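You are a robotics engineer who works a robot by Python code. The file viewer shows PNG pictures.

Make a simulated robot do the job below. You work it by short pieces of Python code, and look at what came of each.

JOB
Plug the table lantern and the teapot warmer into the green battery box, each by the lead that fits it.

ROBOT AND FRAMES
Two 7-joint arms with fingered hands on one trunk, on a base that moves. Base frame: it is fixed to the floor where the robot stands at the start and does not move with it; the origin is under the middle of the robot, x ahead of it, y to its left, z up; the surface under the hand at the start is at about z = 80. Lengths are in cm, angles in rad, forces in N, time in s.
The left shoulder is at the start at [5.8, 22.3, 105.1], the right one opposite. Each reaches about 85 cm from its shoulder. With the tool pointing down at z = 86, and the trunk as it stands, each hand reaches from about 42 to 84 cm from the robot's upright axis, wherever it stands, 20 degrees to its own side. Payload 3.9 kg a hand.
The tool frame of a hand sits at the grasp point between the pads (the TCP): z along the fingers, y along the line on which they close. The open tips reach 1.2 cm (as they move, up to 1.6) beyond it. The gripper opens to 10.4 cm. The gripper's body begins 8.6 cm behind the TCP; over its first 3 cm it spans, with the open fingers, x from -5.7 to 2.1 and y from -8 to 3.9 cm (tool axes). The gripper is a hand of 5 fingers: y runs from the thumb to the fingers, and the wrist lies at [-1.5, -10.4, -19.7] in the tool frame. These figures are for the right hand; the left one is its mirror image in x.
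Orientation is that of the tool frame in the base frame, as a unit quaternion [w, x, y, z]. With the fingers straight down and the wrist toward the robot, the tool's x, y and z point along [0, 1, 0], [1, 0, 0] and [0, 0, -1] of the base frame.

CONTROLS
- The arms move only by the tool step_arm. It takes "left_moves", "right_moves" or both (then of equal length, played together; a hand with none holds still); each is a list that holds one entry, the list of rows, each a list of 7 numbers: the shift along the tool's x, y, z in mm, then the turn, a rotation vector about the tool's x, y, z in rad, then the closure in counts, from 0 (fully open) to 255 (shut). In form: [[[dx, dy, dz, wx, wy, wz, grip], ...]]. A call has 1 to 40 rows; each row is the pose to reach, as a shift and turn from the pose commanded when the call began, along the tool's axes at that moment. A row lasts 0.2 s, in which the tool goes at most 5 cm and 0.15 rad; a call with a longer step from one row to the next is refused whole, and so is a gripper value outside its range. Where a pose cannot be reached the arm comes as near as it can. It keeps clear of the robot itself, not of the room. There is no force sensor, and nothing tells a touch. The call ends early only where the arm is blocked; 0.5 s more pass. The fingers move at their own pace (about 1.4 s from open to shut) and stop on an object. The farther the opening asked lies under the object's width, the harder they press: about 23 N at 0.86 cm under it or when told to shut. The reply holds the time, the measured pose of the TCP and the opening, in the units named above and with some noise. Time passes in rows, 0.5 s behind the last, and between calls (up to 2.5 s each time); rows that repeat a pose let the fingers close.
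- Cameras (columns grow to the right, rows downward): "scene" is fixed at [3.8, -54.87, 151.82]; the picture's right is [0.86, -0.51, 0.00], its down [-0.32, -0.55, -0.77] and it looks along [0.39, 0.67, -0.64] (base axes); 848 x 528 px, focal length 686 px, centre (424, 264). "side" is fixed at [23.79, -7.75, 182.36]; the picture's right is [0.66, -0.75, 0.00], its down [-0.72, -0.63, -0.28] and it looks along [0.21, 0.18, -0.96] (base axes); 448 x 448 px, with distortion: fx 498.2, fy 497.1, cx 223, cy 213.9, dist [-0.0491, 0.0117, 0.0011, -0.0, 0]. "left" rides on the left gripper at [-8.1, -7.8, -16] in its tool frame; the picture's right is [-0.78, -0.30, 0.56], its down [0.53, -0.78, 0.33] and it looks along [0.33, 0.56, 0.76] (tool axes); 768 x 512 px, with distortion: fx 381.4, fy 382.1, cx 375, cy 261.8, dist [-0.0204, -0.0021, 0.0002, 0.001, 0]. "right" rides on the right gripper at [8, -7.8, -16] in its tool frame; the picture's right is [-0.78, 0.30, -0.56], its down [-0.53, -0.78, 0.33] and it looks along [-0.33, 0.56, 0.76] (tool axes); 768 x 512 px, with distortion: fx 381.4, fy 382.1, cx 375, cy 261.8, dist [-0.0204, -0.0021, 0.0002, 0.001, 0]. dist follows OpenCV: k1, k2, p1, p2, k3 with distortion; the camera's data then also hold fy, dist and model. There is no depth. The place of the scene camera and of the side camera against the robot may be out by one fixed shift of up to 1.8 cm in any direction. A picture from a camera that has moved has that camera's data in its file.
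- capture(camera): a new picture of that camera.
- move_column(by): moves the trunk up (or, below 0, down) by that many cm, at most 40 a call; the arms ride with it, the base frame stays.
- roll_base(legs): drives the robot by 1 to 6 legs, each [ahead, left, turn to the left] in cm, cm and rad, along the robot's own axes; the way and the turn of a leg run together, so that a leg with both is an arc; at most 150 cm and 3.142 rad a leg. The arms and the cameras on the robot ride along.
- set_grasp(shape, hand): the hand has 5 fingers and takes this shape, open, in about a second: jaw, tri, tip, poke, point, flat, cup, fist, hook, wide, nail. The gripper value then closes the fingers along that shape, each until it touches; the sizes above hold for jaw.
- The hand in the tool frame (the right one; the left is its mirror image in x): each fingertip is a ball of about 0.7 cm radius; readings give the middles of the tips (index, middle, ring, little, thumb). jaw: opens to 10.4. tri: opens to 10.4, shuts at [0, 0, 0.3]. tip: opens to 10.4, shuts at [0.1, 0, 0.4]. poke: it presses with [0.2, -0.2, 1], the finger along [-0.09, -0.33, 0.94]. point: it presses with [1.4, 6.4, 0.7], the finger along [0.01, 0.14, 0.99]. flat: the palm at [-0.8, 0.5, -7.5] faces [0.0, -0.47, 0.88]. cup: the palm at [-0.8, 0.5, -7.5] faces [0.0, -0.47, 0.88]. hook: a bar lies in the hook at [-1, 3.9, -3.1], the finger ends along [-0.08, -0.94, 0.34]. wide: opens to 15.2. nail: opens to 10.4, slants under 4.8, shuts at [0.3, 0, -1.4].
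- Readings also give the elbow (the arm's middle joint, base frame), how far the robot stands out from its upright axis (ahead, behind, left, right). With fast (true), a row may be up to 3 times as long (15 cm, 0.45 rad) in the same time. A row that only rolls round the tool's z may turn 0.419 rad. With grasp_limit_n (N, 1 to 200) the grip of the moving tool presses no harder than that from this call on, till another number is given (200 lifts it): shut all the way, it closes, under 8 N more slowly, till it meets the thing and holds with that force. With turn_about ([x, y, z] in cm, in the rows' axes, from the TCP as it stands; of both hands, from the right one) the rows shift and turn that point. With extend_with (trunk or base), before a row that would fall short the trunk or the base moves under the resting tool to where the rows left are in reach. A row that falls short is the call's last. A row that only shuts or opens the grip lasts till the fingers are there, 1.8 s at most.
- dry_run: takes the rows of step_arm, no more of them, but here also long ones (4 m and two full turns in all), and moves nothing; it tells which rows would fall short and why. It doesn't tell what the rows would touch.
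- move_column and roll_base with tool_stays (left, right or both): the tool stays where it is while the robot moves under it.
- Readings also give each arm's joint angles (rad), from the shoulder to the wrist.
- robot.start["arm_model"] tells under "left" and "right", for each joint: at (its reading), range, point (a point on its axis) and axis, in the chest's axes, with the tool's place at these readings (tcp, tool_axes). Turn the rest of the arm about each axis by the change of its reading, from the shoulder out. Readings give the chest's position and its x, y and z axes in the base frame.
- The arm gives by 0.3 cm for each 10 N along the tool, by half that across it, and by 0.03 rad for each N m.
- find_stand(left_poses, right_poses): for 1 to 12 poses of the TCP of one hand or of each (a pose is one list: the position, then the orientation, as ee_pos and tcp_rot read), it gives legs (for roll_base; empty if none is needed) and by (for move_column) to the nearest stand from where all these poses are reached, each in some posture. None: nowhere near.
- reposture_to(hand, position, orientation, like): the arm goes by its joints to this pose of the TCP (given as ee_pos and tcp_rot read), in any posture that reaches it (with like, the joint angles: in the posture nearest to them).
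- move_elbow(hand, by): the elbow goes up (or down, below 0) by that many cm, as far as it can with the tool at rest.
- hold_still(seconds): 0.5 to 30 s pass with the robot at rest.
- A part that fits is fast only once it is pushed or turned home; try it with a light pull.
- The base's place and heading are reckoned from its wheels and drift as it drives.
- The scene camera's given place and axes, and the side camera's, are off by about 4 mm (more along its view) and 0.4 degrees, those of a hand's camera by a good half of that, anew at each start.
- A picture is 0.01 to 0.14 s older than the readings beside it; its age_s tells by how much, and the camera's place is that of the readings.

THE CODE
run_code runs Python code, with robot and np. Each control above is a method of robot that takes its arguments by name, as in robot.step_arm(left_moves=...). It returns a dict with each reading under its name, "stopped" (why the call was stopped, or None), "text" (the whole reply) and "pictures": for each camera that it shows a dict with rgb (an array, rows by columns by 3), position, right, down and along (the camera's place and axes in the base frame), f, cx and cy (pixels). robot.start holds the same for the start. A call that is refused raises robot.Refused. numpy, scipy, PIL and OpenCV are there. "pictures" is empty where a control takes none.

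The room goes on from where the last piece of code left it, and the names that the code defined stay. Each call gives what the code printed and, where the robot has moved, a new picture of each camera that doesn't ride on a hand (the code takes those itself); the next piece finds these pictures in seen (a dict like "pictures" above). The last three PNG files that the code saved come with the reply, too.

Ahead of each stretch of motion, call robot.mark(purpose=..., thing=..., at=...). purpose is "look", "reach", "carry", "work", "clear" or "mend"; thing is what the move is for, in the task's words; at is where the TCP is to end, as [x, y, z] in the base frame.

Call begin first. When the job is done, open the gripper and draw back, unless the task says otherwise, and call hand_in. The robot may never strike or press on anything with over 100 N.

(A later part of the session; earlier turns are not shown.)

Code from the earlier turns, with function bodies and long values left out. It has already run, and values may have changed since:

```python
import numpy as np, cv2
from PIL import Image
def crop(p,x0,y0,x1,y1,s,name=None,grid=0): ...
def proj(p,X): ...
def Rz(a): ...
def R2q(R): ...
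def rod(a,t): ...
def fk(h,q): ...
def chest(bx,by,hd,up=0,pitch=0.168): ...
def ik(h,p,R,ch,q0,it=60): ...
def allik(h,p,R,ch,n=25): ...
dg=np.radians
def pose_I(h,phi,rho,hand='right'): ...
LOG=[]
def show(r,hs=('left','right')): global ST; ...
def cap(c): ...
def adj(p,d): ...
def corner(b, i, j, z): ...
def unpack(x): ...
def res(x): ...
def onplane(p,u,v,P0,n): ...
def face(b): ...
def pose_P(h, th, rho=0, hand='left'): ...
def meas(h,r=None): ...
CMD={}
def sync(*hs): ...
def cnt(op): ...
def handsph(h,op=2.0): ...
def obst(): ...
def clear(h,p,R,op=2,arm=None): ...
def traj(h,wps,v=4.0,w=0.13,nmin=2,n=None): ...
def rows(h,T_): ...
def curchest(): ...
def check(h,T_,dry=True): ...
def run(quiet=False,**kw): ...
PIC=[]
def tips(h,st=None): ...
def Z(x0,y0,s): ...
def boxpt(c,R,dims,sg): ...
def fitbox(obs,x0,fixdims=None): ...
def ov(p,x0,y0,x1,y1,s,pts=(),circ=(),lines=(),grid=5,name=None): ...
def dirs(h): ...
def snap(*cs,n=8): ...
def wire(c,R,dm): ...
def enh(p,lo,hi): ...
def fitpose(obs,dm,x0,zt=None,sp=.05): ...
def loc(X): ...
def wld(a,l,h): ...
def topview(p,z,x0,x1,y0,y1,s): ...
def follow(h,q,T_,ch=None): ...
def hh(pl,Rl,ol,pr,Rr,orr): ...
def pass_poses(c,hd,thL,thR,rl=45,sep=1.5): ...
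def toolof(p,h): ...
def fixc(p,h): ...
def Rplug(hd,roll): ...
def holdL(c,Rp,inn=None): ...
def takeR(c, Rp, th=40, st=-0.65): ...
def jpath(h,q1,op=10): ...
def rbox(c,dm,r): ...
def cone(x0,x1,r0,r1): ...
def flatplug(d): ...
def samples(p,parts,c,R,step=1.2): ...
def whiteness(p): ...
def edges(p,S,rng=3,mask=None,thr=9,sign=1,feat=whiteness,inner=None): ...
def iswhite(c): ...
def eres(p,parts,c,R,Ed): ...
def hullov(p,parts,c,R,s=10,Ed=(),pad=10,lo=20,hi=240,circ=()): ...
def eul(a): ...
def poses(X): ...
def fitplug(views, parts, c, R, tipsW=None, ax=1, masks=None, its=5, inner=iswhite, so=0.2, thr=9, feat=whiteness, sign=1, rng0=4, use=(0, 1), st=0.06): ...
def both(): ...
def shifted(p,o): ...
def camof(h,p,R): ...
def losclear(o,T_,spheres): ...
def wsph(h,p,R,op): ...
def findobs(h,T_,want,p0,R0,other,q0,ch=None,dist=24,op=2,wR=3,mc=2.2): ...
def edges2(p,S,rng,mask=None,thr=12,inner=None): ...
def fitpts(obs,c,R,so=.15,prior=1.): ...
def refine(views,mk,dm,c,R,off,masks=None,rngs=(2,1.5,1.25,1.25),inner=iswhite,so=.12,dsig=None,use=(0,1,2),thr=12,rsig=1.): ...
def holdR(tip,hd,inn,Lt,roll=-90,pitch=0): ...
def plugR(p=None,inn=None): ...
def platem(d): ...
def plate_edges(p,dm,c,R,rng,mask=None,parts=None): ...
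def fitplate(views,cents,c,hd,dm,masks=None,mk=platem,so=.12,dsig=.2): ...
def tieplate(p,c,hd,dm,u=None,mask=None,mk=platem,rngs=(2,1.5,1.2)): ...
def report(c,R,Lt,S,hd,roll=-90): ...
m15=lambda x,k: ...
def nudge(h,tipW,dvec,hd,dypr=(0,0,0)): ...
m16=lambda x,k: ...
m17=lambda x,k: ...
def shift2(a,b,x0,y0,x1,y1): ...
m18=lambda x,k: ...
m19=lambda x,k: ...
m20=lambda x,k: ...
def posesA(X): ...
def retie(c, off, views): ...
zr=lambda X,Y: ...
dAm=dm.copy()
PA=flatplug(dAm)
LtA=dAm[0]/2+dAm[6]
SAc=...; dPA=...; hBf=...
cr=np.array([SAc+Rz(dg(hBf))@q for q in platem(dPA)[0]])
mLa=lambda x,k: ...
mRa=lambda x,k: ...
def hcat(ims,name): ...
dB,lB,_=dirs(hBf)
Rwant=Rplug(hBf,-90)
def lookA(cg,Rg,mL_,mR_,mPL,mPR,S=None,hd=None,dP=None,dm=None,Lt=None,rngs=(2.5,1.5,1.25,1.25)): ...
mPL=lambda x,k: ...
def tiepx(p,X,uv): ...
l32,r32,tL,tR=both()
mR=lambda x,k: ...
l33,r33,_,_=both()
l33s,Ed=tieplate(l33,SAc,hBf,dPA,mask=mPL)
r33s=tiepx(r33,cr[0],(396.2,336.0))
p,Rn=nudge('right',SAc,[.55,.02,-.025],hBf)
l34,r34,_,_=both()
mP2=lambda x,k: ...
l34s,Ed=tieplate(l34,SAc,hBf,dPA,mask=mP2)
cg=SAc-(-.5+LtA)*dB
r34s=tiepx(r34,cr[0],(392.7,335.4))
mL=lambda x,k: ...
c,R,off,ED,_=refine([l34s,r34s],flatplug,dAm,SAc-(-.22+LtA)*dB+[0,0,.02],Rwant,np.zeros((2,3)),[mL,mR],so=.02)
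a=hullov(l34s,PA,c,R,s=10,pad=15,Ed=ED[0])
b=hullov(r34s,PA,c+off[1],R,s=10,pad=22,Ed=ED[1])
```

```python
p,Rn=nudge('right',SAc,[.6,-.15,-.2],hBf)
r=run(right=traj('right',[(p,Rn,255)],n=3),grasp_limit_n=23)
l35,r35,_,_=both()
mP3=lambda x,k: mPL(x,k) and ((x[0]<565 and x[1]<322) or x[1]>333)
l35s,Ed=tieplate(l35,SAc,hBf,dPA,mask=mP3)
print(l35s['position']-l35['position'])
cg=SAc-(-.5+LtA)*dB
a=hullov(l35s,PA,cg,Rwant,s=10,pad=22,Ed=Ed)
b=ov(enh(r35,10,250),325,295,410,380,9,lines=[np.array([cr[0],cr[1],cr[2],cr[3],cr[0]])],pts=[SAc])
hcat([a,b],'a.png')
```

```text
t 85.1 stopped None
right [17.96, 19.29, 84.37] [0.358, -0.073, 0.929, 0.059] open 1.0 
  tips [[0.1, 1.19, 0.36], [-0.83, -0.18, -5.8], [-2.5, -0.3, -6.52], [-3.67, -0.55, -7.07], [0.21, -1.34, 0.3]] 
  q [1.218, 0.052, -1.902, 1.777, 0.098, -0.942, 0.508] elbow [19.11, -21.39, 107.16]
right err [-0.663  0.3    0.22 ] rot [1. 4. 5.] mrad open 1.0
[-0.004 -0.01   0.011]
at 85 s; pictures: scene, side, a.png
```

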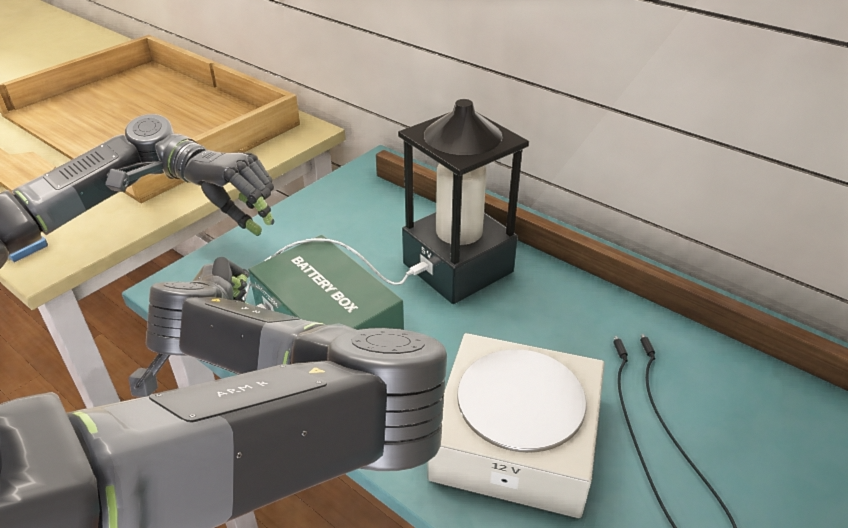

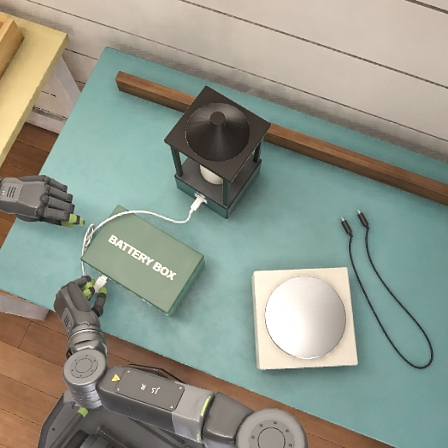

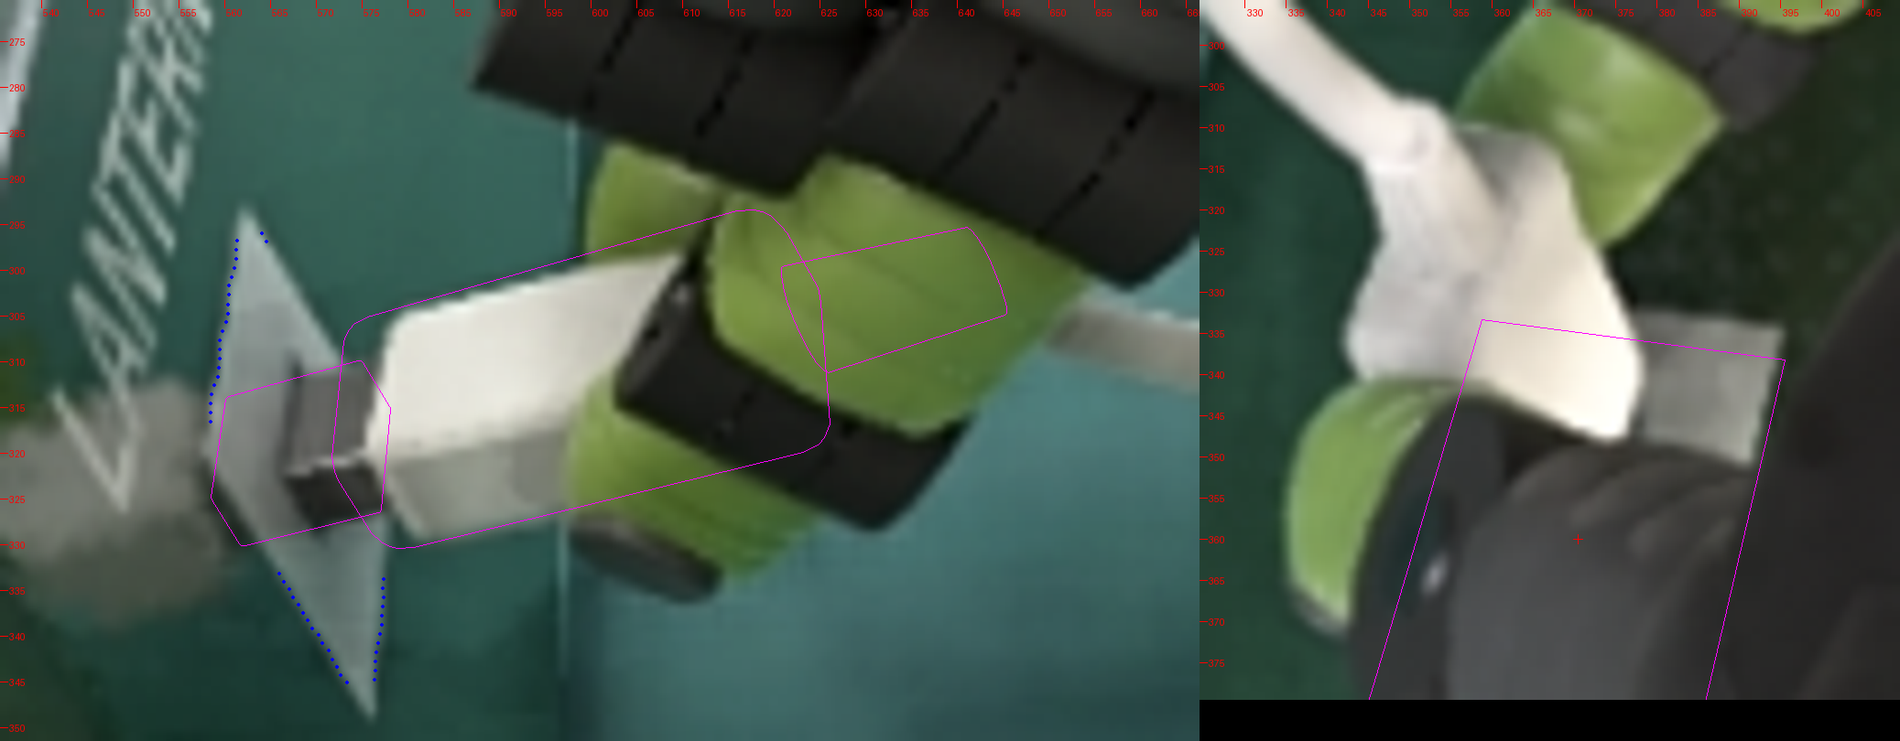

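```python
r35s=tiepx(r35,cr[0],(395.4,334.2))
mL=lambda x,k:(x[0]<596 or (x[1]<302 and x[0]<609)) and not (k==2 and x[0]<572)
mR=lambda x,k:x[1]<340 and not(x[0]<350 and x[1]<318)
c,R,off,ED,_=refine([l35s,r35s],flatplug,dAm,SAc-(-.22+LtA)*dB+.12*lB+[0,0,-.02],Rz(dg(-4))@Rwant,np.zeros((2,3)),[mL,mR],so=.02)
report(c,R,LtA,SAc,hBf)
a=hullov(l35s,PA,c,R,s=10,pad=15,Ed=ED[0]);b=hullov(r35s,PA,c+off[1],R,s=10,pad=22,Ed=ED[1])
hcat([a,b],'a.png')
# best earlier views of the slot
best=[]
for p in PIC:
    try:
        u=proj(p,SAc)[0];v=SAc-p['position'];D=np.linalg.norm(v)
        if v@p['along']>0 and 15<u[0]<p['rgb'].shape[1]-15 and 15<u[1]<p['rgb'].shape[0]-15 and v@dB>0: best.append((round(p['f']/D*(v@dB/D)**.5,1),p['id'],p['cam'],u.round(),round(v@dB/D,2)))
    except Exception as e: pass
best.sort(key=lambda t:-t[0]);print(best[:30])
print(shift2(l32,l35,430,220,500,330),shift2(l32,l35,330,300,400,360))
```

```text
fit c [18.677 19.368 83.871] ypr [  7.571  -2.381 -87.042] off [-0.008  0.003 -0.034] n [50, 56] med 0.18 sig [0.016 0.022 0.018] [0.474 0.379 0.415] dims []
tip ahead,left,up (cm) [ 0.24  -0.026  0.044]  yaw,pitch(down+),roll [-2.746 -2.381  2.958]
[(np.float64(16.4), 78, 'right', array([370., 360.]), np.float64(0.89)), (np.float64(16.3), 76, 'right', array([368., 360.]), np.float64(0.89)), (np.float64(16.1), 74, 'right', array([371., 357.]), np.float64(0.89)), (np.float64(16.0), 72, 'right', array([376., 362.]), np.float64(0.9)), (np.float64(15.7), 68, 'right', array([372., 365.]), np.float64(0.85)), (np.float64(15.7), 70, 'right', array([372., 365.]), np.float64(0.85)), (np.float64(15.5), 64, 'right', array([370., 372.]), np.float64(0.88)), (np.float64(7.8), 63, 'left', array([569., 315.]), np.float64(0.3)), (np.float64(7.8), 71, 'left', array([569., 315.]),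 np.float64(0.3)), (np.float64(7.7), 67, 'left', array([570., 315.]), np.float64(0.3)), (np.float64(7.7), 69, 'left', array([570., 315.]), np.float64(0.3)), (np.float64(7.7), 73, 'left', array([569., 316.]), np.float64(0.3)), (np.float64(7.7), 75, 'left', array([569., 317.]), np.float64(0.3)), (np.float64(7.7), 77, 'left', array([569., 317.]), np.float64(0.3)), (np.float64(6.2), 59, 'left', array([563., 380.]), np.float64(0.36)), (np.float64(3.6), 1, 'scene', array([265., 306.]), np.float64(0.29)), (np.float64(3.6), 14, 'scene', array([265., 306.]), np.float64(0.29)), (np.float64(3.6), 36, 'scene', array([265., 306.]), np.float64(0.29)), (np.float64(3.6), 61, 'scene', array([265., 306.]), np.float64(0.29)), (np.float64(3.6), 65, 'scene', array([265., 306.]), np.float64(0.29)), (np.float64(0.7), 2, 'side', array([109., 274.]), np.float64(0.02)), (np.float64(0.7), 15, 'side', array([109., 274.]), np.float64(0.02)), (np.float64(0.7), 26, 'side', array([109., 274.]), np.float64(0.02)), (np.float64(0.7), 29, 'side', array([109., 274.]), np.float64(0.02)), (np.float64(0.7), 32, 'side', array([109., 274.]), np.float64(0.02)), (np.float64(0.7), 35, 'side', array([109., 274.]), np.float64(0.02)), (np.float64(0.7), 39, 'side', array([109., 274.]), np.float64(0.02)), (np.float64(0.7), 42, 'side', array([109., 274.]), np.float64(0.02)), (np.float64(0.7), 47, 'side', array([109., 274.]), np.float64(0.02)), (np.float64(0.7), 62, 'side', array([109., 274.]), np.float64(0.02))]
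(array([-0.618,  1.085], dtype=float32), 0.992) (array([-0.152,  0.822], dtype=float32), 0.987)
at 85 s; pictures: a.png
```

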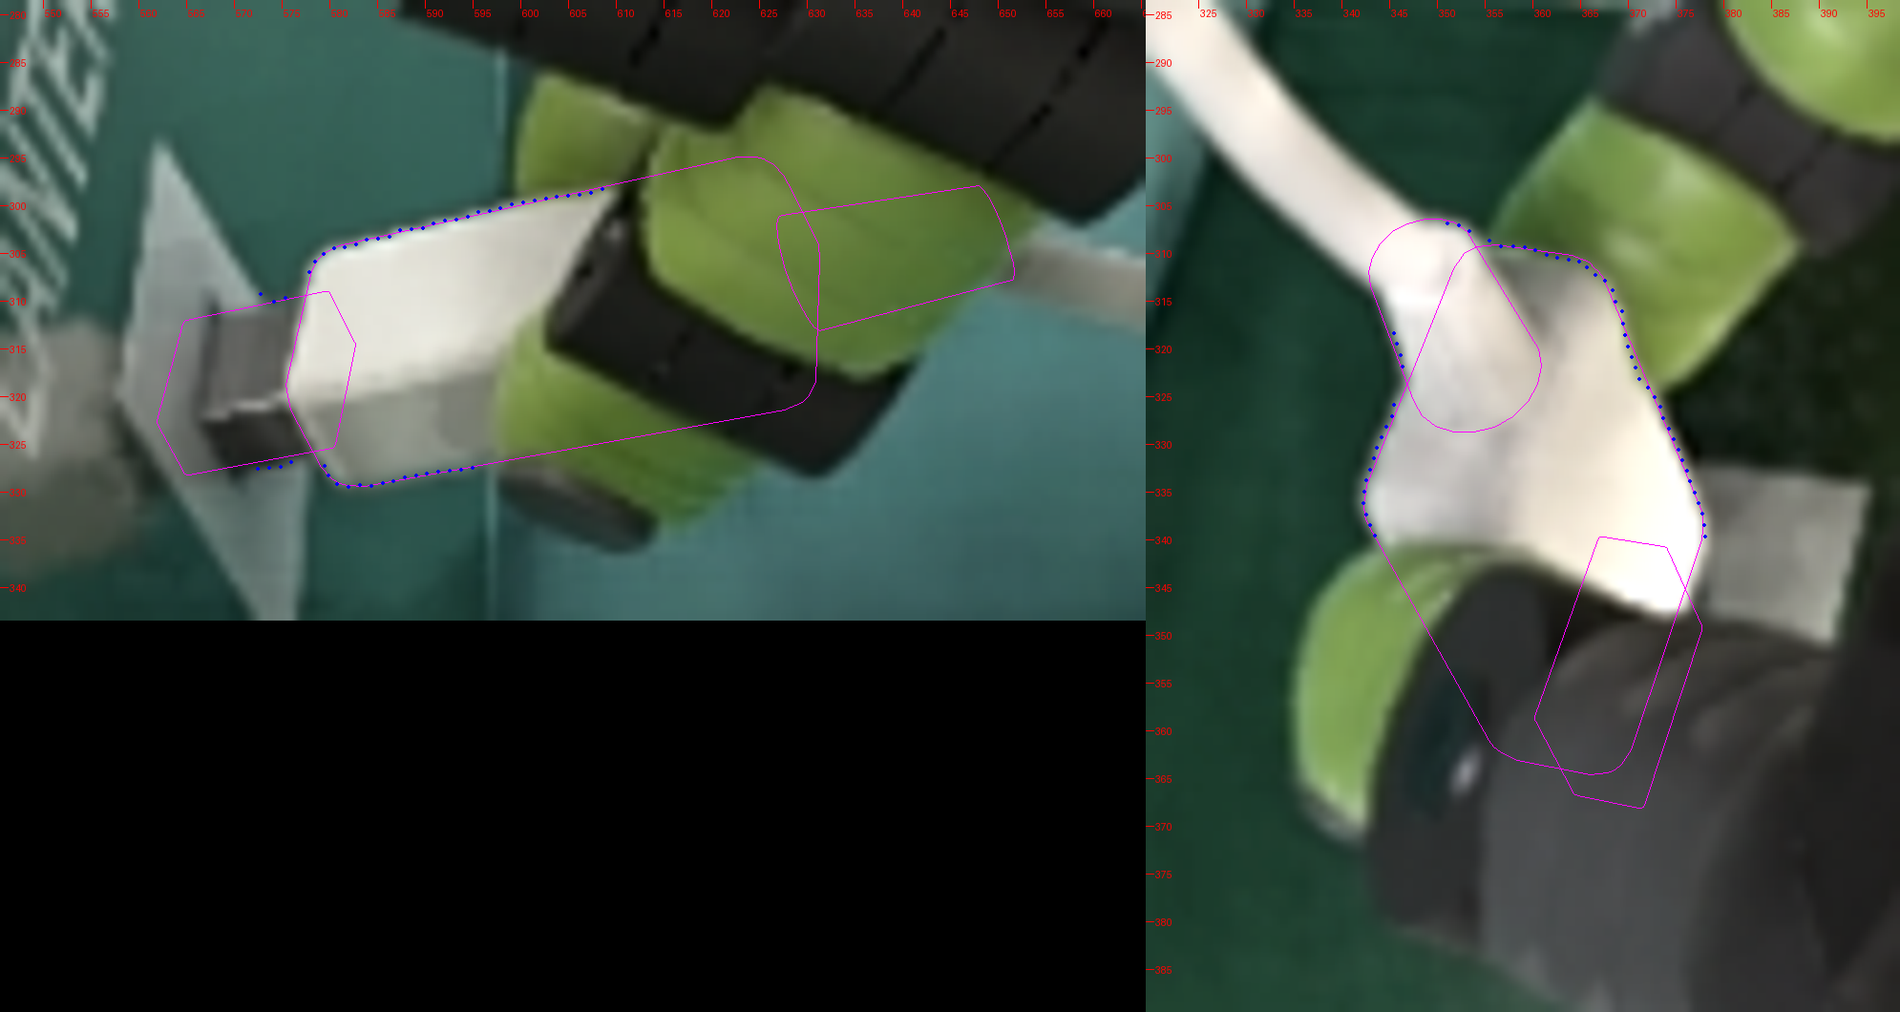

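```python
ims=[]
for i in (59,63,67,71):
    p=PIC[i];u=proj(p,SAc)[0].astype(int)
    ims.append(crop(enh(p,0,170),u[0]-14,u[1]-24,u[0]+16,u[1]+26,16))
hcat(ims,'a.png')
ims=[]
for i in (64,68,70):
    p=PIC[i];u=proj(p,SAc)[0].astype(int)
    ims.append(crop(enh(p,0,220),u[0]-45,u[1]-60,u[0]+45,u[1]+40,7))
hcat(ims,'b.png')
for i,L in enumerate(LOG[-32:]):
    try: print(len(LOG)-32+i,L.get('time',L.get('t')),L['right_ee_pos'],L['right_opening'],L['right_fingertips'][0],L['right_fingertips'][4])
    except Exception as e: print(list(L.keys()));break
```

```text
6 None [43.71, -1.21, 110.26] 10.36 [0.56, 5.87, 0.25] [-0.01, -5.89, 0.22]
7 None [43.73, -1.22, 110.26] 10.36 [0.56, 5.87, 0.25] [-0.01, -5.89, 0.22]
8 None [43.71, -1.21, 110.26] 10.36 [0.56, 5.87, 0.25] [-0.01, -5.89, 0.22]
9 None [43.66, -1.21, 110.29] 10.36 [0.56, 5.87, 0.25] [-0.01, -5.89, 0.22]
10 None [43.61, -1.19, 110.47] 10.34 [-0.02, 5.83, 0.26] [-0.01, -5.89, 0.22]
11 None [32.11, 10.78, 104.22] 10.37 [0.02, 5.74, 0.2] [0.0, -5.98, 0.2]
12 None [32.72, 18.75, 100.88] 2.04 [-0.08, 1.84, 0.37] [0.03, -1.9, 0.3]
13 None [33.46, 20.08, 99.45] 2.06 [-0.08, 1.84, 0.37] [0.03, -1.9, 0.3]
14 None [33.45, 20.1, 99.48] 0.62 [0.17, 1.03, 0.37] [0.01, -1.17, 0.35]
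15 None [33.48, 20.08, 99.44] 0.61 [0.17, 1.03, 0.37] [0.01, -1.17, 0.35]
16 None [41.17, 16.03, 84.31] 0.61 [0.17, 1.03, 0.37] [0.01, -1.17, 0.35]
17 None [41.55, 15.78, 84.36] 0.61 [0.17, 1.03, 0.37] [0.01, -1.17, 0.35]
18 None [42.13, 15.85, 84.42] 0.6 [0.17, 1.03, 0.37] [0.0, -1.13, 0.23]
19 None [42.16, 16.09, 84.26] 0.61 [0.14, 0.95, 0.46] [0.0, -1.13, 0.23]
20 None [42.42, 16.2, 84.31] 0.65 [0.14, 0.95, 0.46] [0.0, -1.13, 0.23]
21 None [42.73, 15.87, 84.28] 0.57 [0.14, 0.95, 0.46] [0.08, -1.25, 0.2]
22 None [42.64, 15.88, 84.29] 0.54 [0.14, 0.95, 0.46] [-0.07, -1.17, 0.16]
23 None [42.31, 15.91, 84.24] 0.65 [0.1, 1.04, 0.56] [-0.17, -1.43, 0.26]
24 None [31.04, 11.99, 103.92] 2.54 [0.01, 1.99, 0.43] [-0.02, -2.1, 0.33]
25 None [31.07, 12.04, 103.94] 2.54 [0.01, 1.99, 0.43] [-0.02, -2.1, 0.33]
26 None [31.07, 12.03, 103.94] 2.54 [0.01, 1.99, 0.43] [-0.02, -2.1, 0.33]
27 None [30.89, 12.01, 104.07] 2.54 [0.01, 1.99, 0.43] [-0.02, -2.1, 0.33]
28 None [32.49, 20.02, 100.46] 2.54 [0.01, 1.99, 0.43] [-0.02, -2.1, 0.33]
29 None [33.51, 21.1, 99.6] 1.19 [0.16, 1.24, 0.41] [-0.05, -1.44, 0.31]
30 None [33.55, 21.08, 99.6] 1.18 [0.16, 1.24, 0.41] [-0.05, -1.44, 0.31]
31 None [12.92, 21.33, 99.58] 1.18 [0.16, 1.24, 0.41] [-0.05, -1.44, 0.31]
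32 None [16.63, 19.45, 84.84] 1.09 [-0.06, 1.31, 0.43] [0.24, -1.34, 0.31]
33 None [17.28, 19.05, 84.22] 1.03 [-0.06, 1.31, 0.43] [0.14, -1.28, 0.28]
34 None [17.23, 19.2, 84.19] 1.0 [0.09, 1.32, 0.3] [-0.15, -1.35, 0.33]
35 None [17.56, 19.09, 84.27] 0.98 [0.1, 1.19, 0.36] [-0.07, -1.46, 0.26]
36 None [17.76, 19.34, 84.39] 0.99 [0.1, 1.19, 0.36] [0.1, -1.35, 0.29]
37 None [17.96, 19.29, 84.37] 1.0 [0.1, 1.19, 0.36] [0.21, -1.34, 0.3]
at 85 s; pictures: a.png, b.png
```

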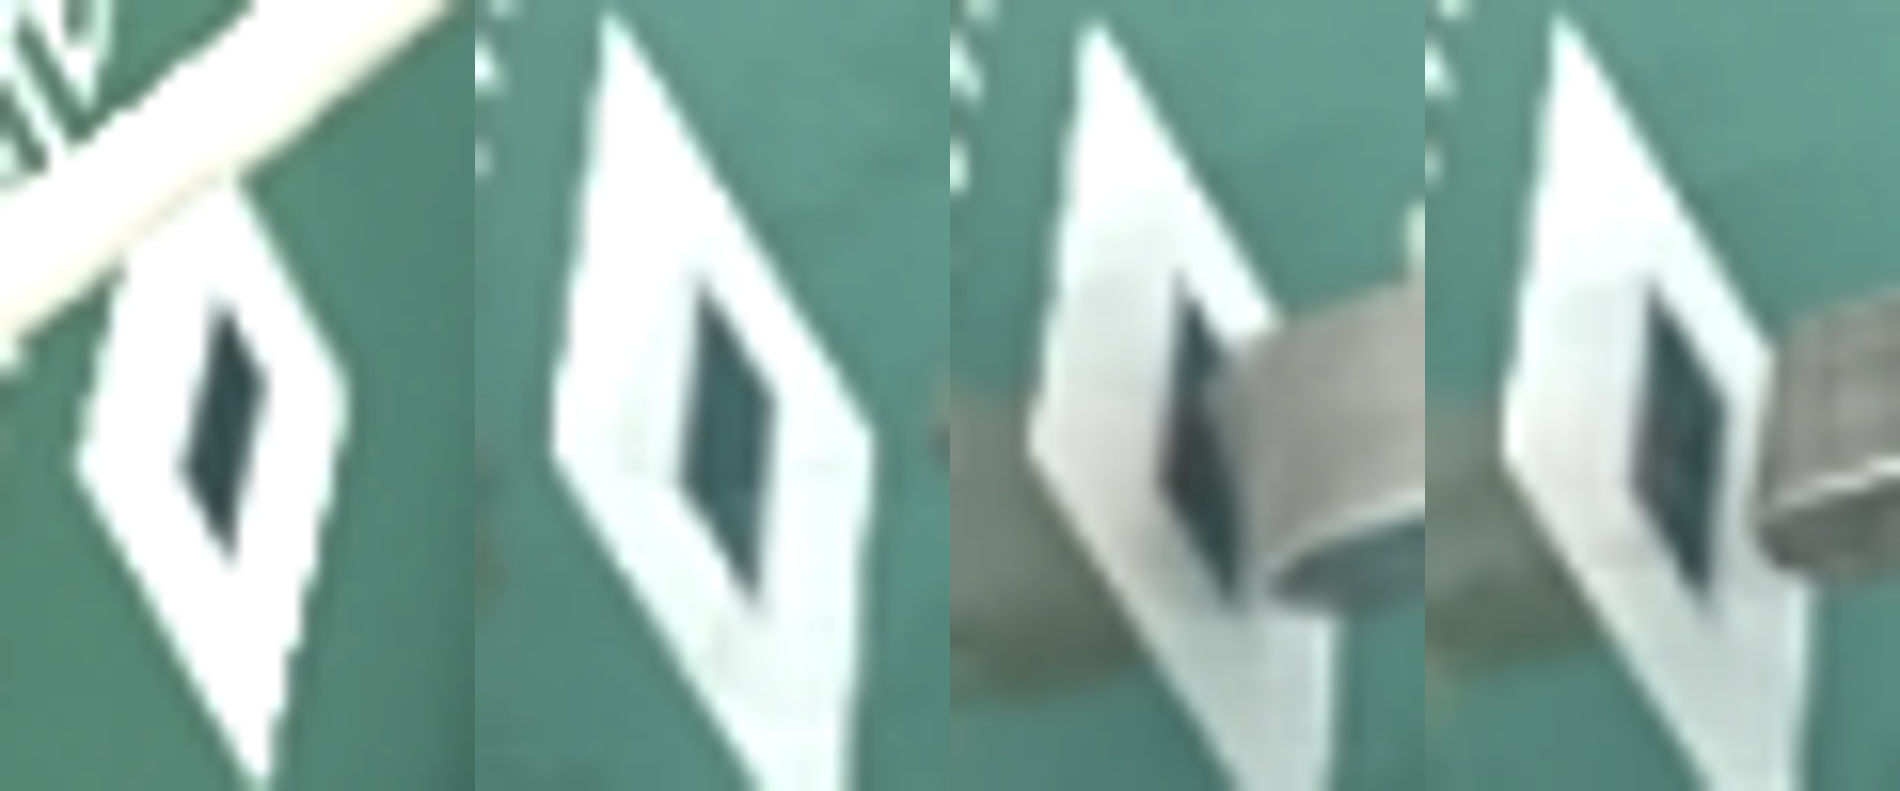

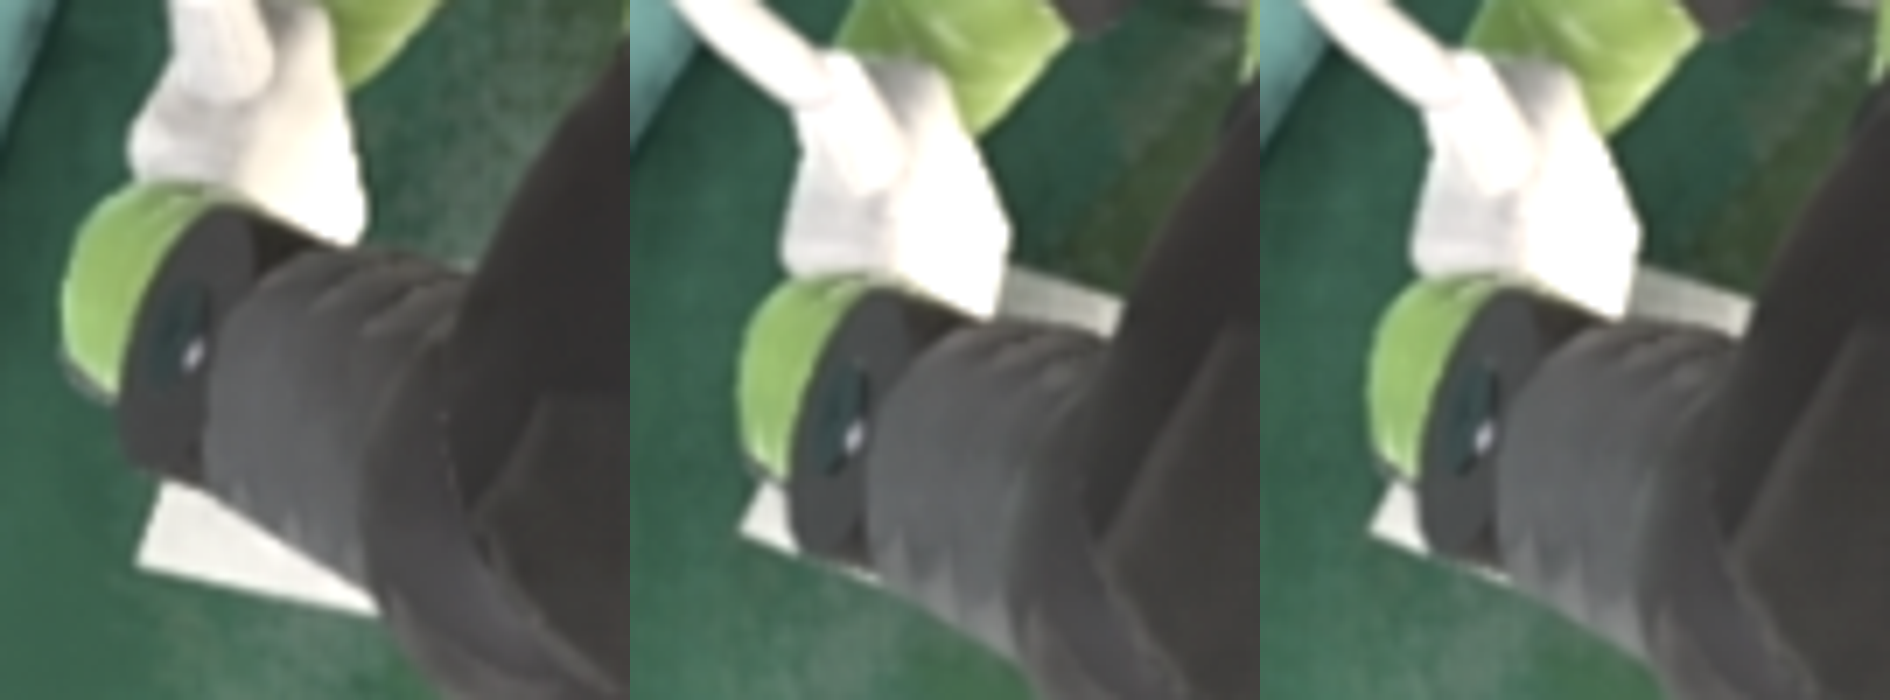

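```python
p,Rn=nudge('right',SAc-2.4*dB,[.55,-.2,.06],hBf,(0,0,-2.5))
r=run(right=traj('right',[(p,Rn,255)],n=3))
def lookA(dep):
    l,r,_,_=both()
    ls,Ed=tieplate(l,SAc,hBf,dPA,mask=mP3)
    print('tie',ls['position']-l['position'],'box vs lantern shift',shift2(l32,l,430,220,500,330),shift2(l32,l,330,300,400,360),'pred corner',proj(r,cr[0]))
    cg=SAc-(-dep+LtA)*dB
    a=hullov(ls,PA,cg,Rwant,s=10,pad=22,Ed=Ed)
    b=ov(enh(r,10,250),325,295,410,380,9,lines=[np.array([cr[0],cr[1],cr[2],cr[3],cr[0]])],pts=[SAc])
    hcat([a,b],'a.png');return l,r,ls
l36,r36,l36s=lookA(.6)
```

```text
t 86.2 stopped None
right [18.39, 19.23, 84.47] [0.359, -0.084, 0.929, 0.042] open 0.99 
  tips [[0.1, 1.19, 0.36], [-0.83, -0.18, -5.8], [-2.5, -0.3, -6.52], [-3.67, -0.55, -7.07], [0.21, -1.34, 0.3]] 
  q [1.25, 0.038, -1.909, 1.763, 0.161, -0.944, 0.473] elbow [19.4, -20.91, 108.34]
right err [-0.808  0.328  0.248] rot [ 4.  6. 13.] mrad open 0.99
tie [-0.012 -0.011  0.006] box vs lantern shift (array([-0.472,  0.804], dtype=float32), 0.973) (array([-0.093,  0.719], dtype=float32), 0.984) pred corner [[394.14  328.866]]
at 86 s; pictures: scene, side, a.png
```

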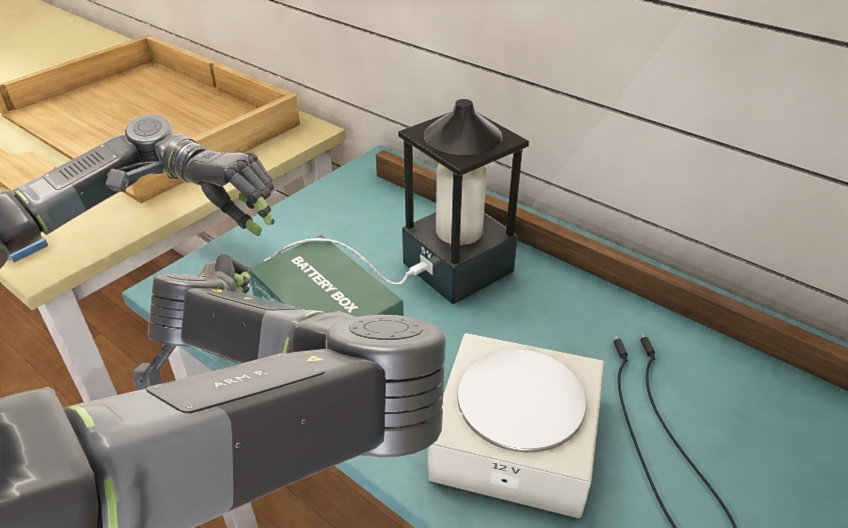

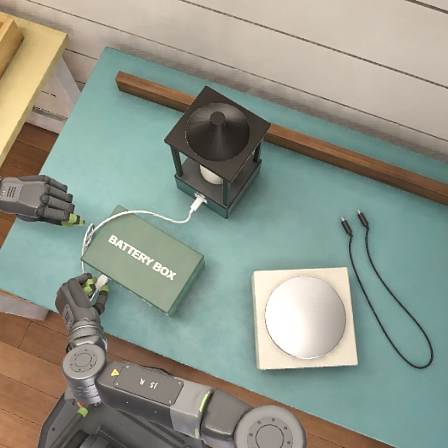

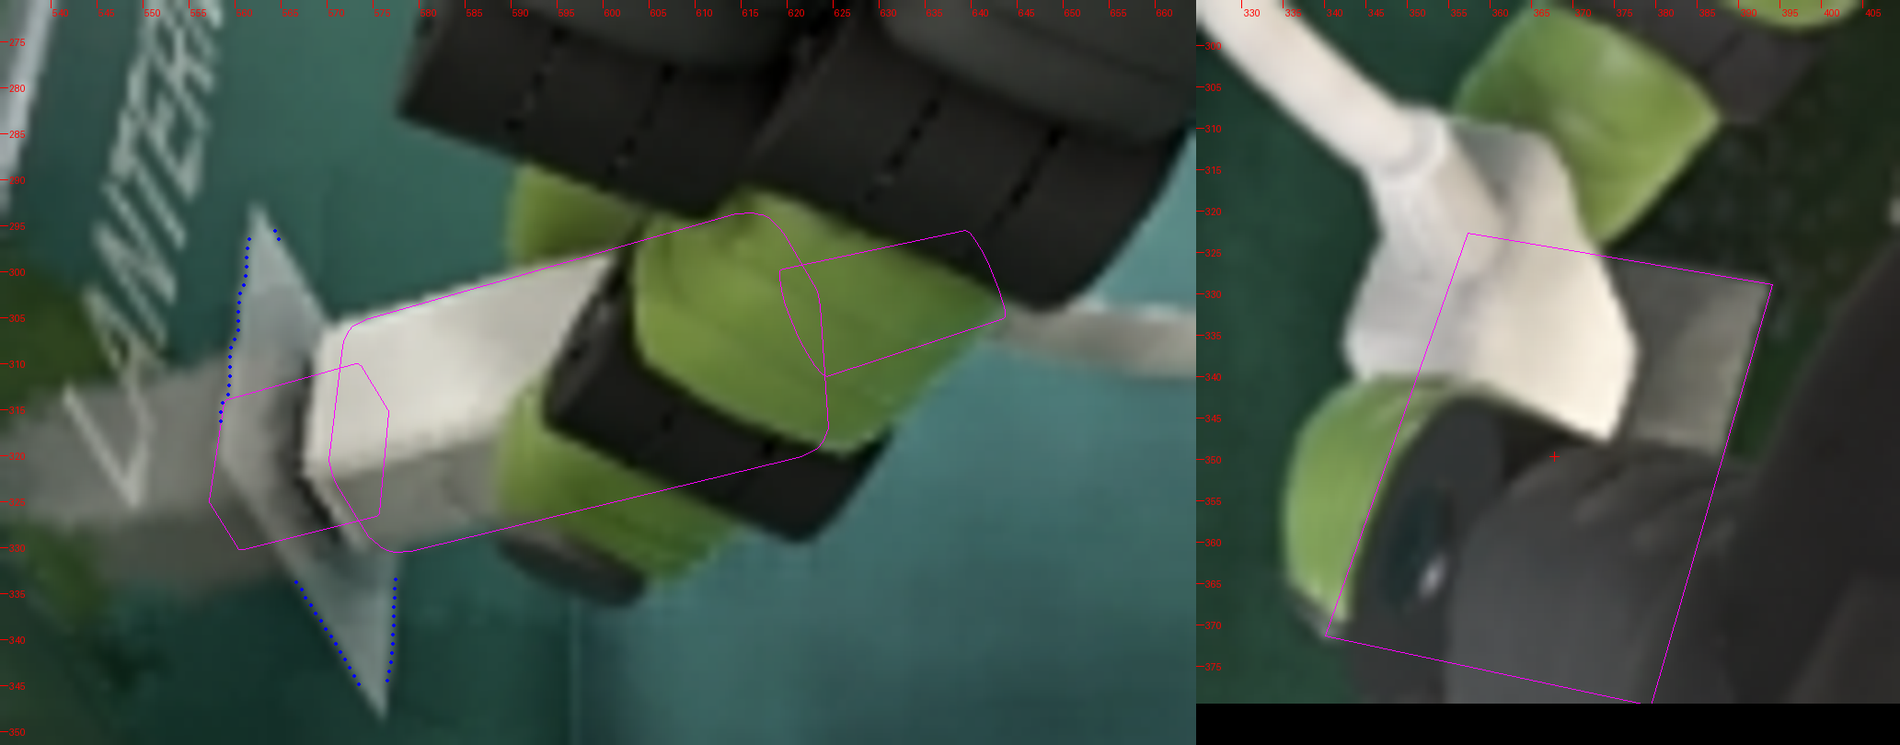

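```python
p,Rn=nudge('right',SAc-2.4*dB,[.35,-.08,0],hBf)
r=run(right=traj('right',[(p,Rn,255)],n=2))
l37,r37,l37s=lookA(.853)
```

```text
t 87.1 stopped None
right [18.66, 19.27, 84.39] [0.358, -0.086, 0.929, 0.043] open 1.0 
  tips [[0.09, 1.33, 0.35], [-0.83, -0.18, -5.8], [-2.5, -0.3, -6.52], [-3.67, -0.55, -7.07], [0.14, -1.15, 0.26]] 
  q [1.25, 0.042, -1.908, 1.758, 0.164, -0.932, 0.469] elbow [19.4, -20.91, 108.34]
right err [-0.897  0.384  0.168] rot [ 4.  8. 17.] mrad open 1.0
tie [-0.01  -0.011  0.007] box vs lantern shift (array([-0.99 ,  1.626], dtype=float32), 0.988) (array([-0.358,  1.495], dtype=float32), 0.956) pred corner [[393.788 329.785]]
at 87 s; pictures: scene, side, a.png
```

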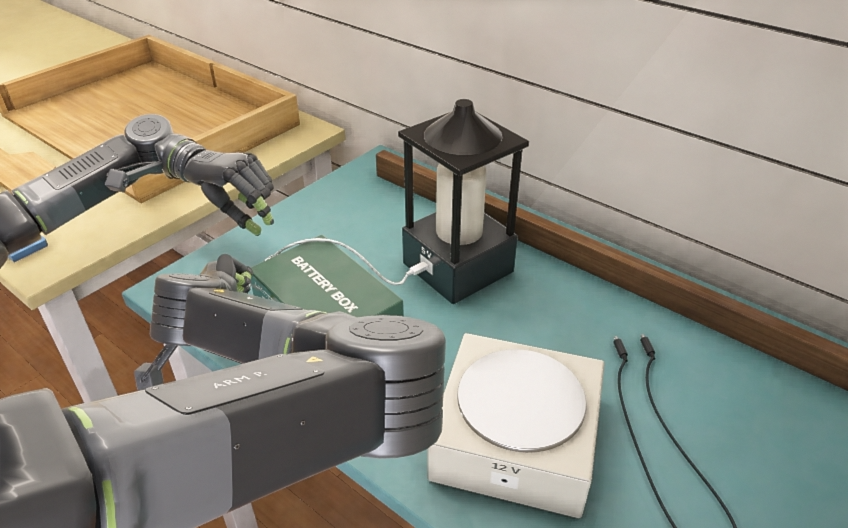

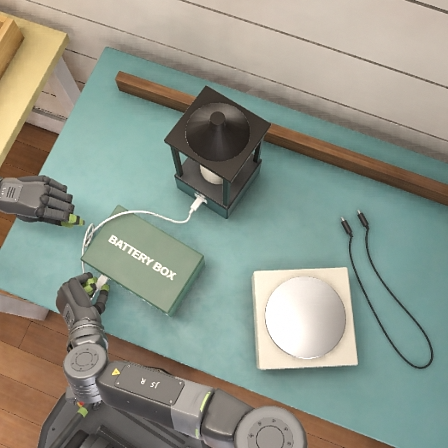

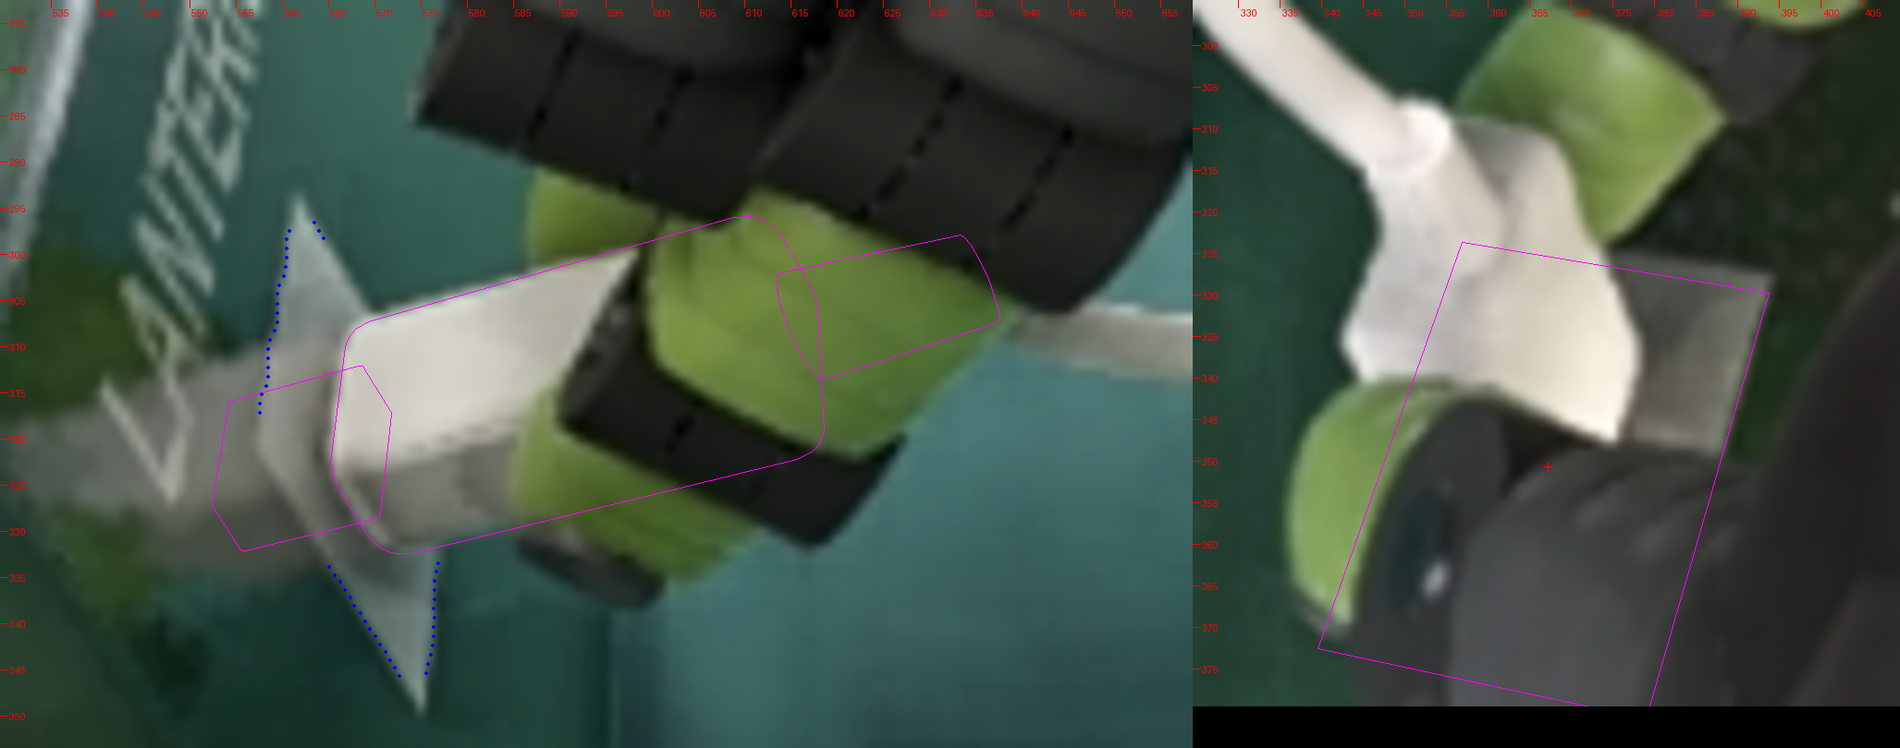

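```python
p0,R0=CMD['right']
p1=p0+np.array([-.98,.22,.2])
r=run(right=traj('right',[(p1,R0,255)],n=2))
l38,r38,l38s=lookA(.853);Image.open('a.png').save('b.png')
robot.mark(purpose='work',thing='light pull on the large plug of the white lead in the LANTERN socket',at=list(p1-.6*dB))
r=run(right=traj('right',[(p1-.6*dB,R0,255)],n=3),grasp_limit_n=2)
l39,r39,l39s=lookA(.853)
```

```text
t 87.9 stopped None
right [18.45, 19.27, 84.39] [0.361, -0.081, 0.928, 0.039] open 0.99 
  tips [[0.09, 1.33, 0.35], [-0.83, -0.18, -5.8], [-2.5, -0.3, -6.52], [-3.67, -0.55, -7.07], [-0.02, -1.29, 0.27]] 
  q [1.258, 0.028, -1.92, 1.765, 0.159, -0.96, 0.489] elbow [19.3, -20.46, 108.41]
right err [-0.127  0.164 -0.032] rot [1. 2. 5.] mrad open 0.99
tie [-0.066  0.029 -0.098] box vs lantern shift (array([0.183, 0.353], dtype=float32), 0.977) (array([-0.285,  0.838], dtype=float32), 0.949) pred corner [[393.334 332.416]]
t 89.0 stopped None
right [18.3, 19.42, 84.34] [0.363, -0.078, 0.928, 0.039] open 1.13 
  tips [[0.09, 1.33, 0.35], [-0.73, -0.27, -5.61], [-2.48, -0.48, -6.37], [-3.77, -0.55, -6.93], [-0.04, -1.44, 0.34]] 
  q [1.251, 0.024, -1.918, 1.768, 0.15, -0.976, 0.49] elbow [19.33, -20.17, 108.22]
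right err [ 0.313  0.421 -0.082] rot [ 4. -2. -1.] mrad open 1.13
tie [-0.059  0.035 -0.101] box vs lantern shift (array([ 0.547, -0.305], dtype=float32), 0.98) (array([-0.027,  0.33 ], dtype=float32), 0.962) pred corner [[394.501 334.538]]
at 89 s; pictures: scene, side, b.png, a.png
```

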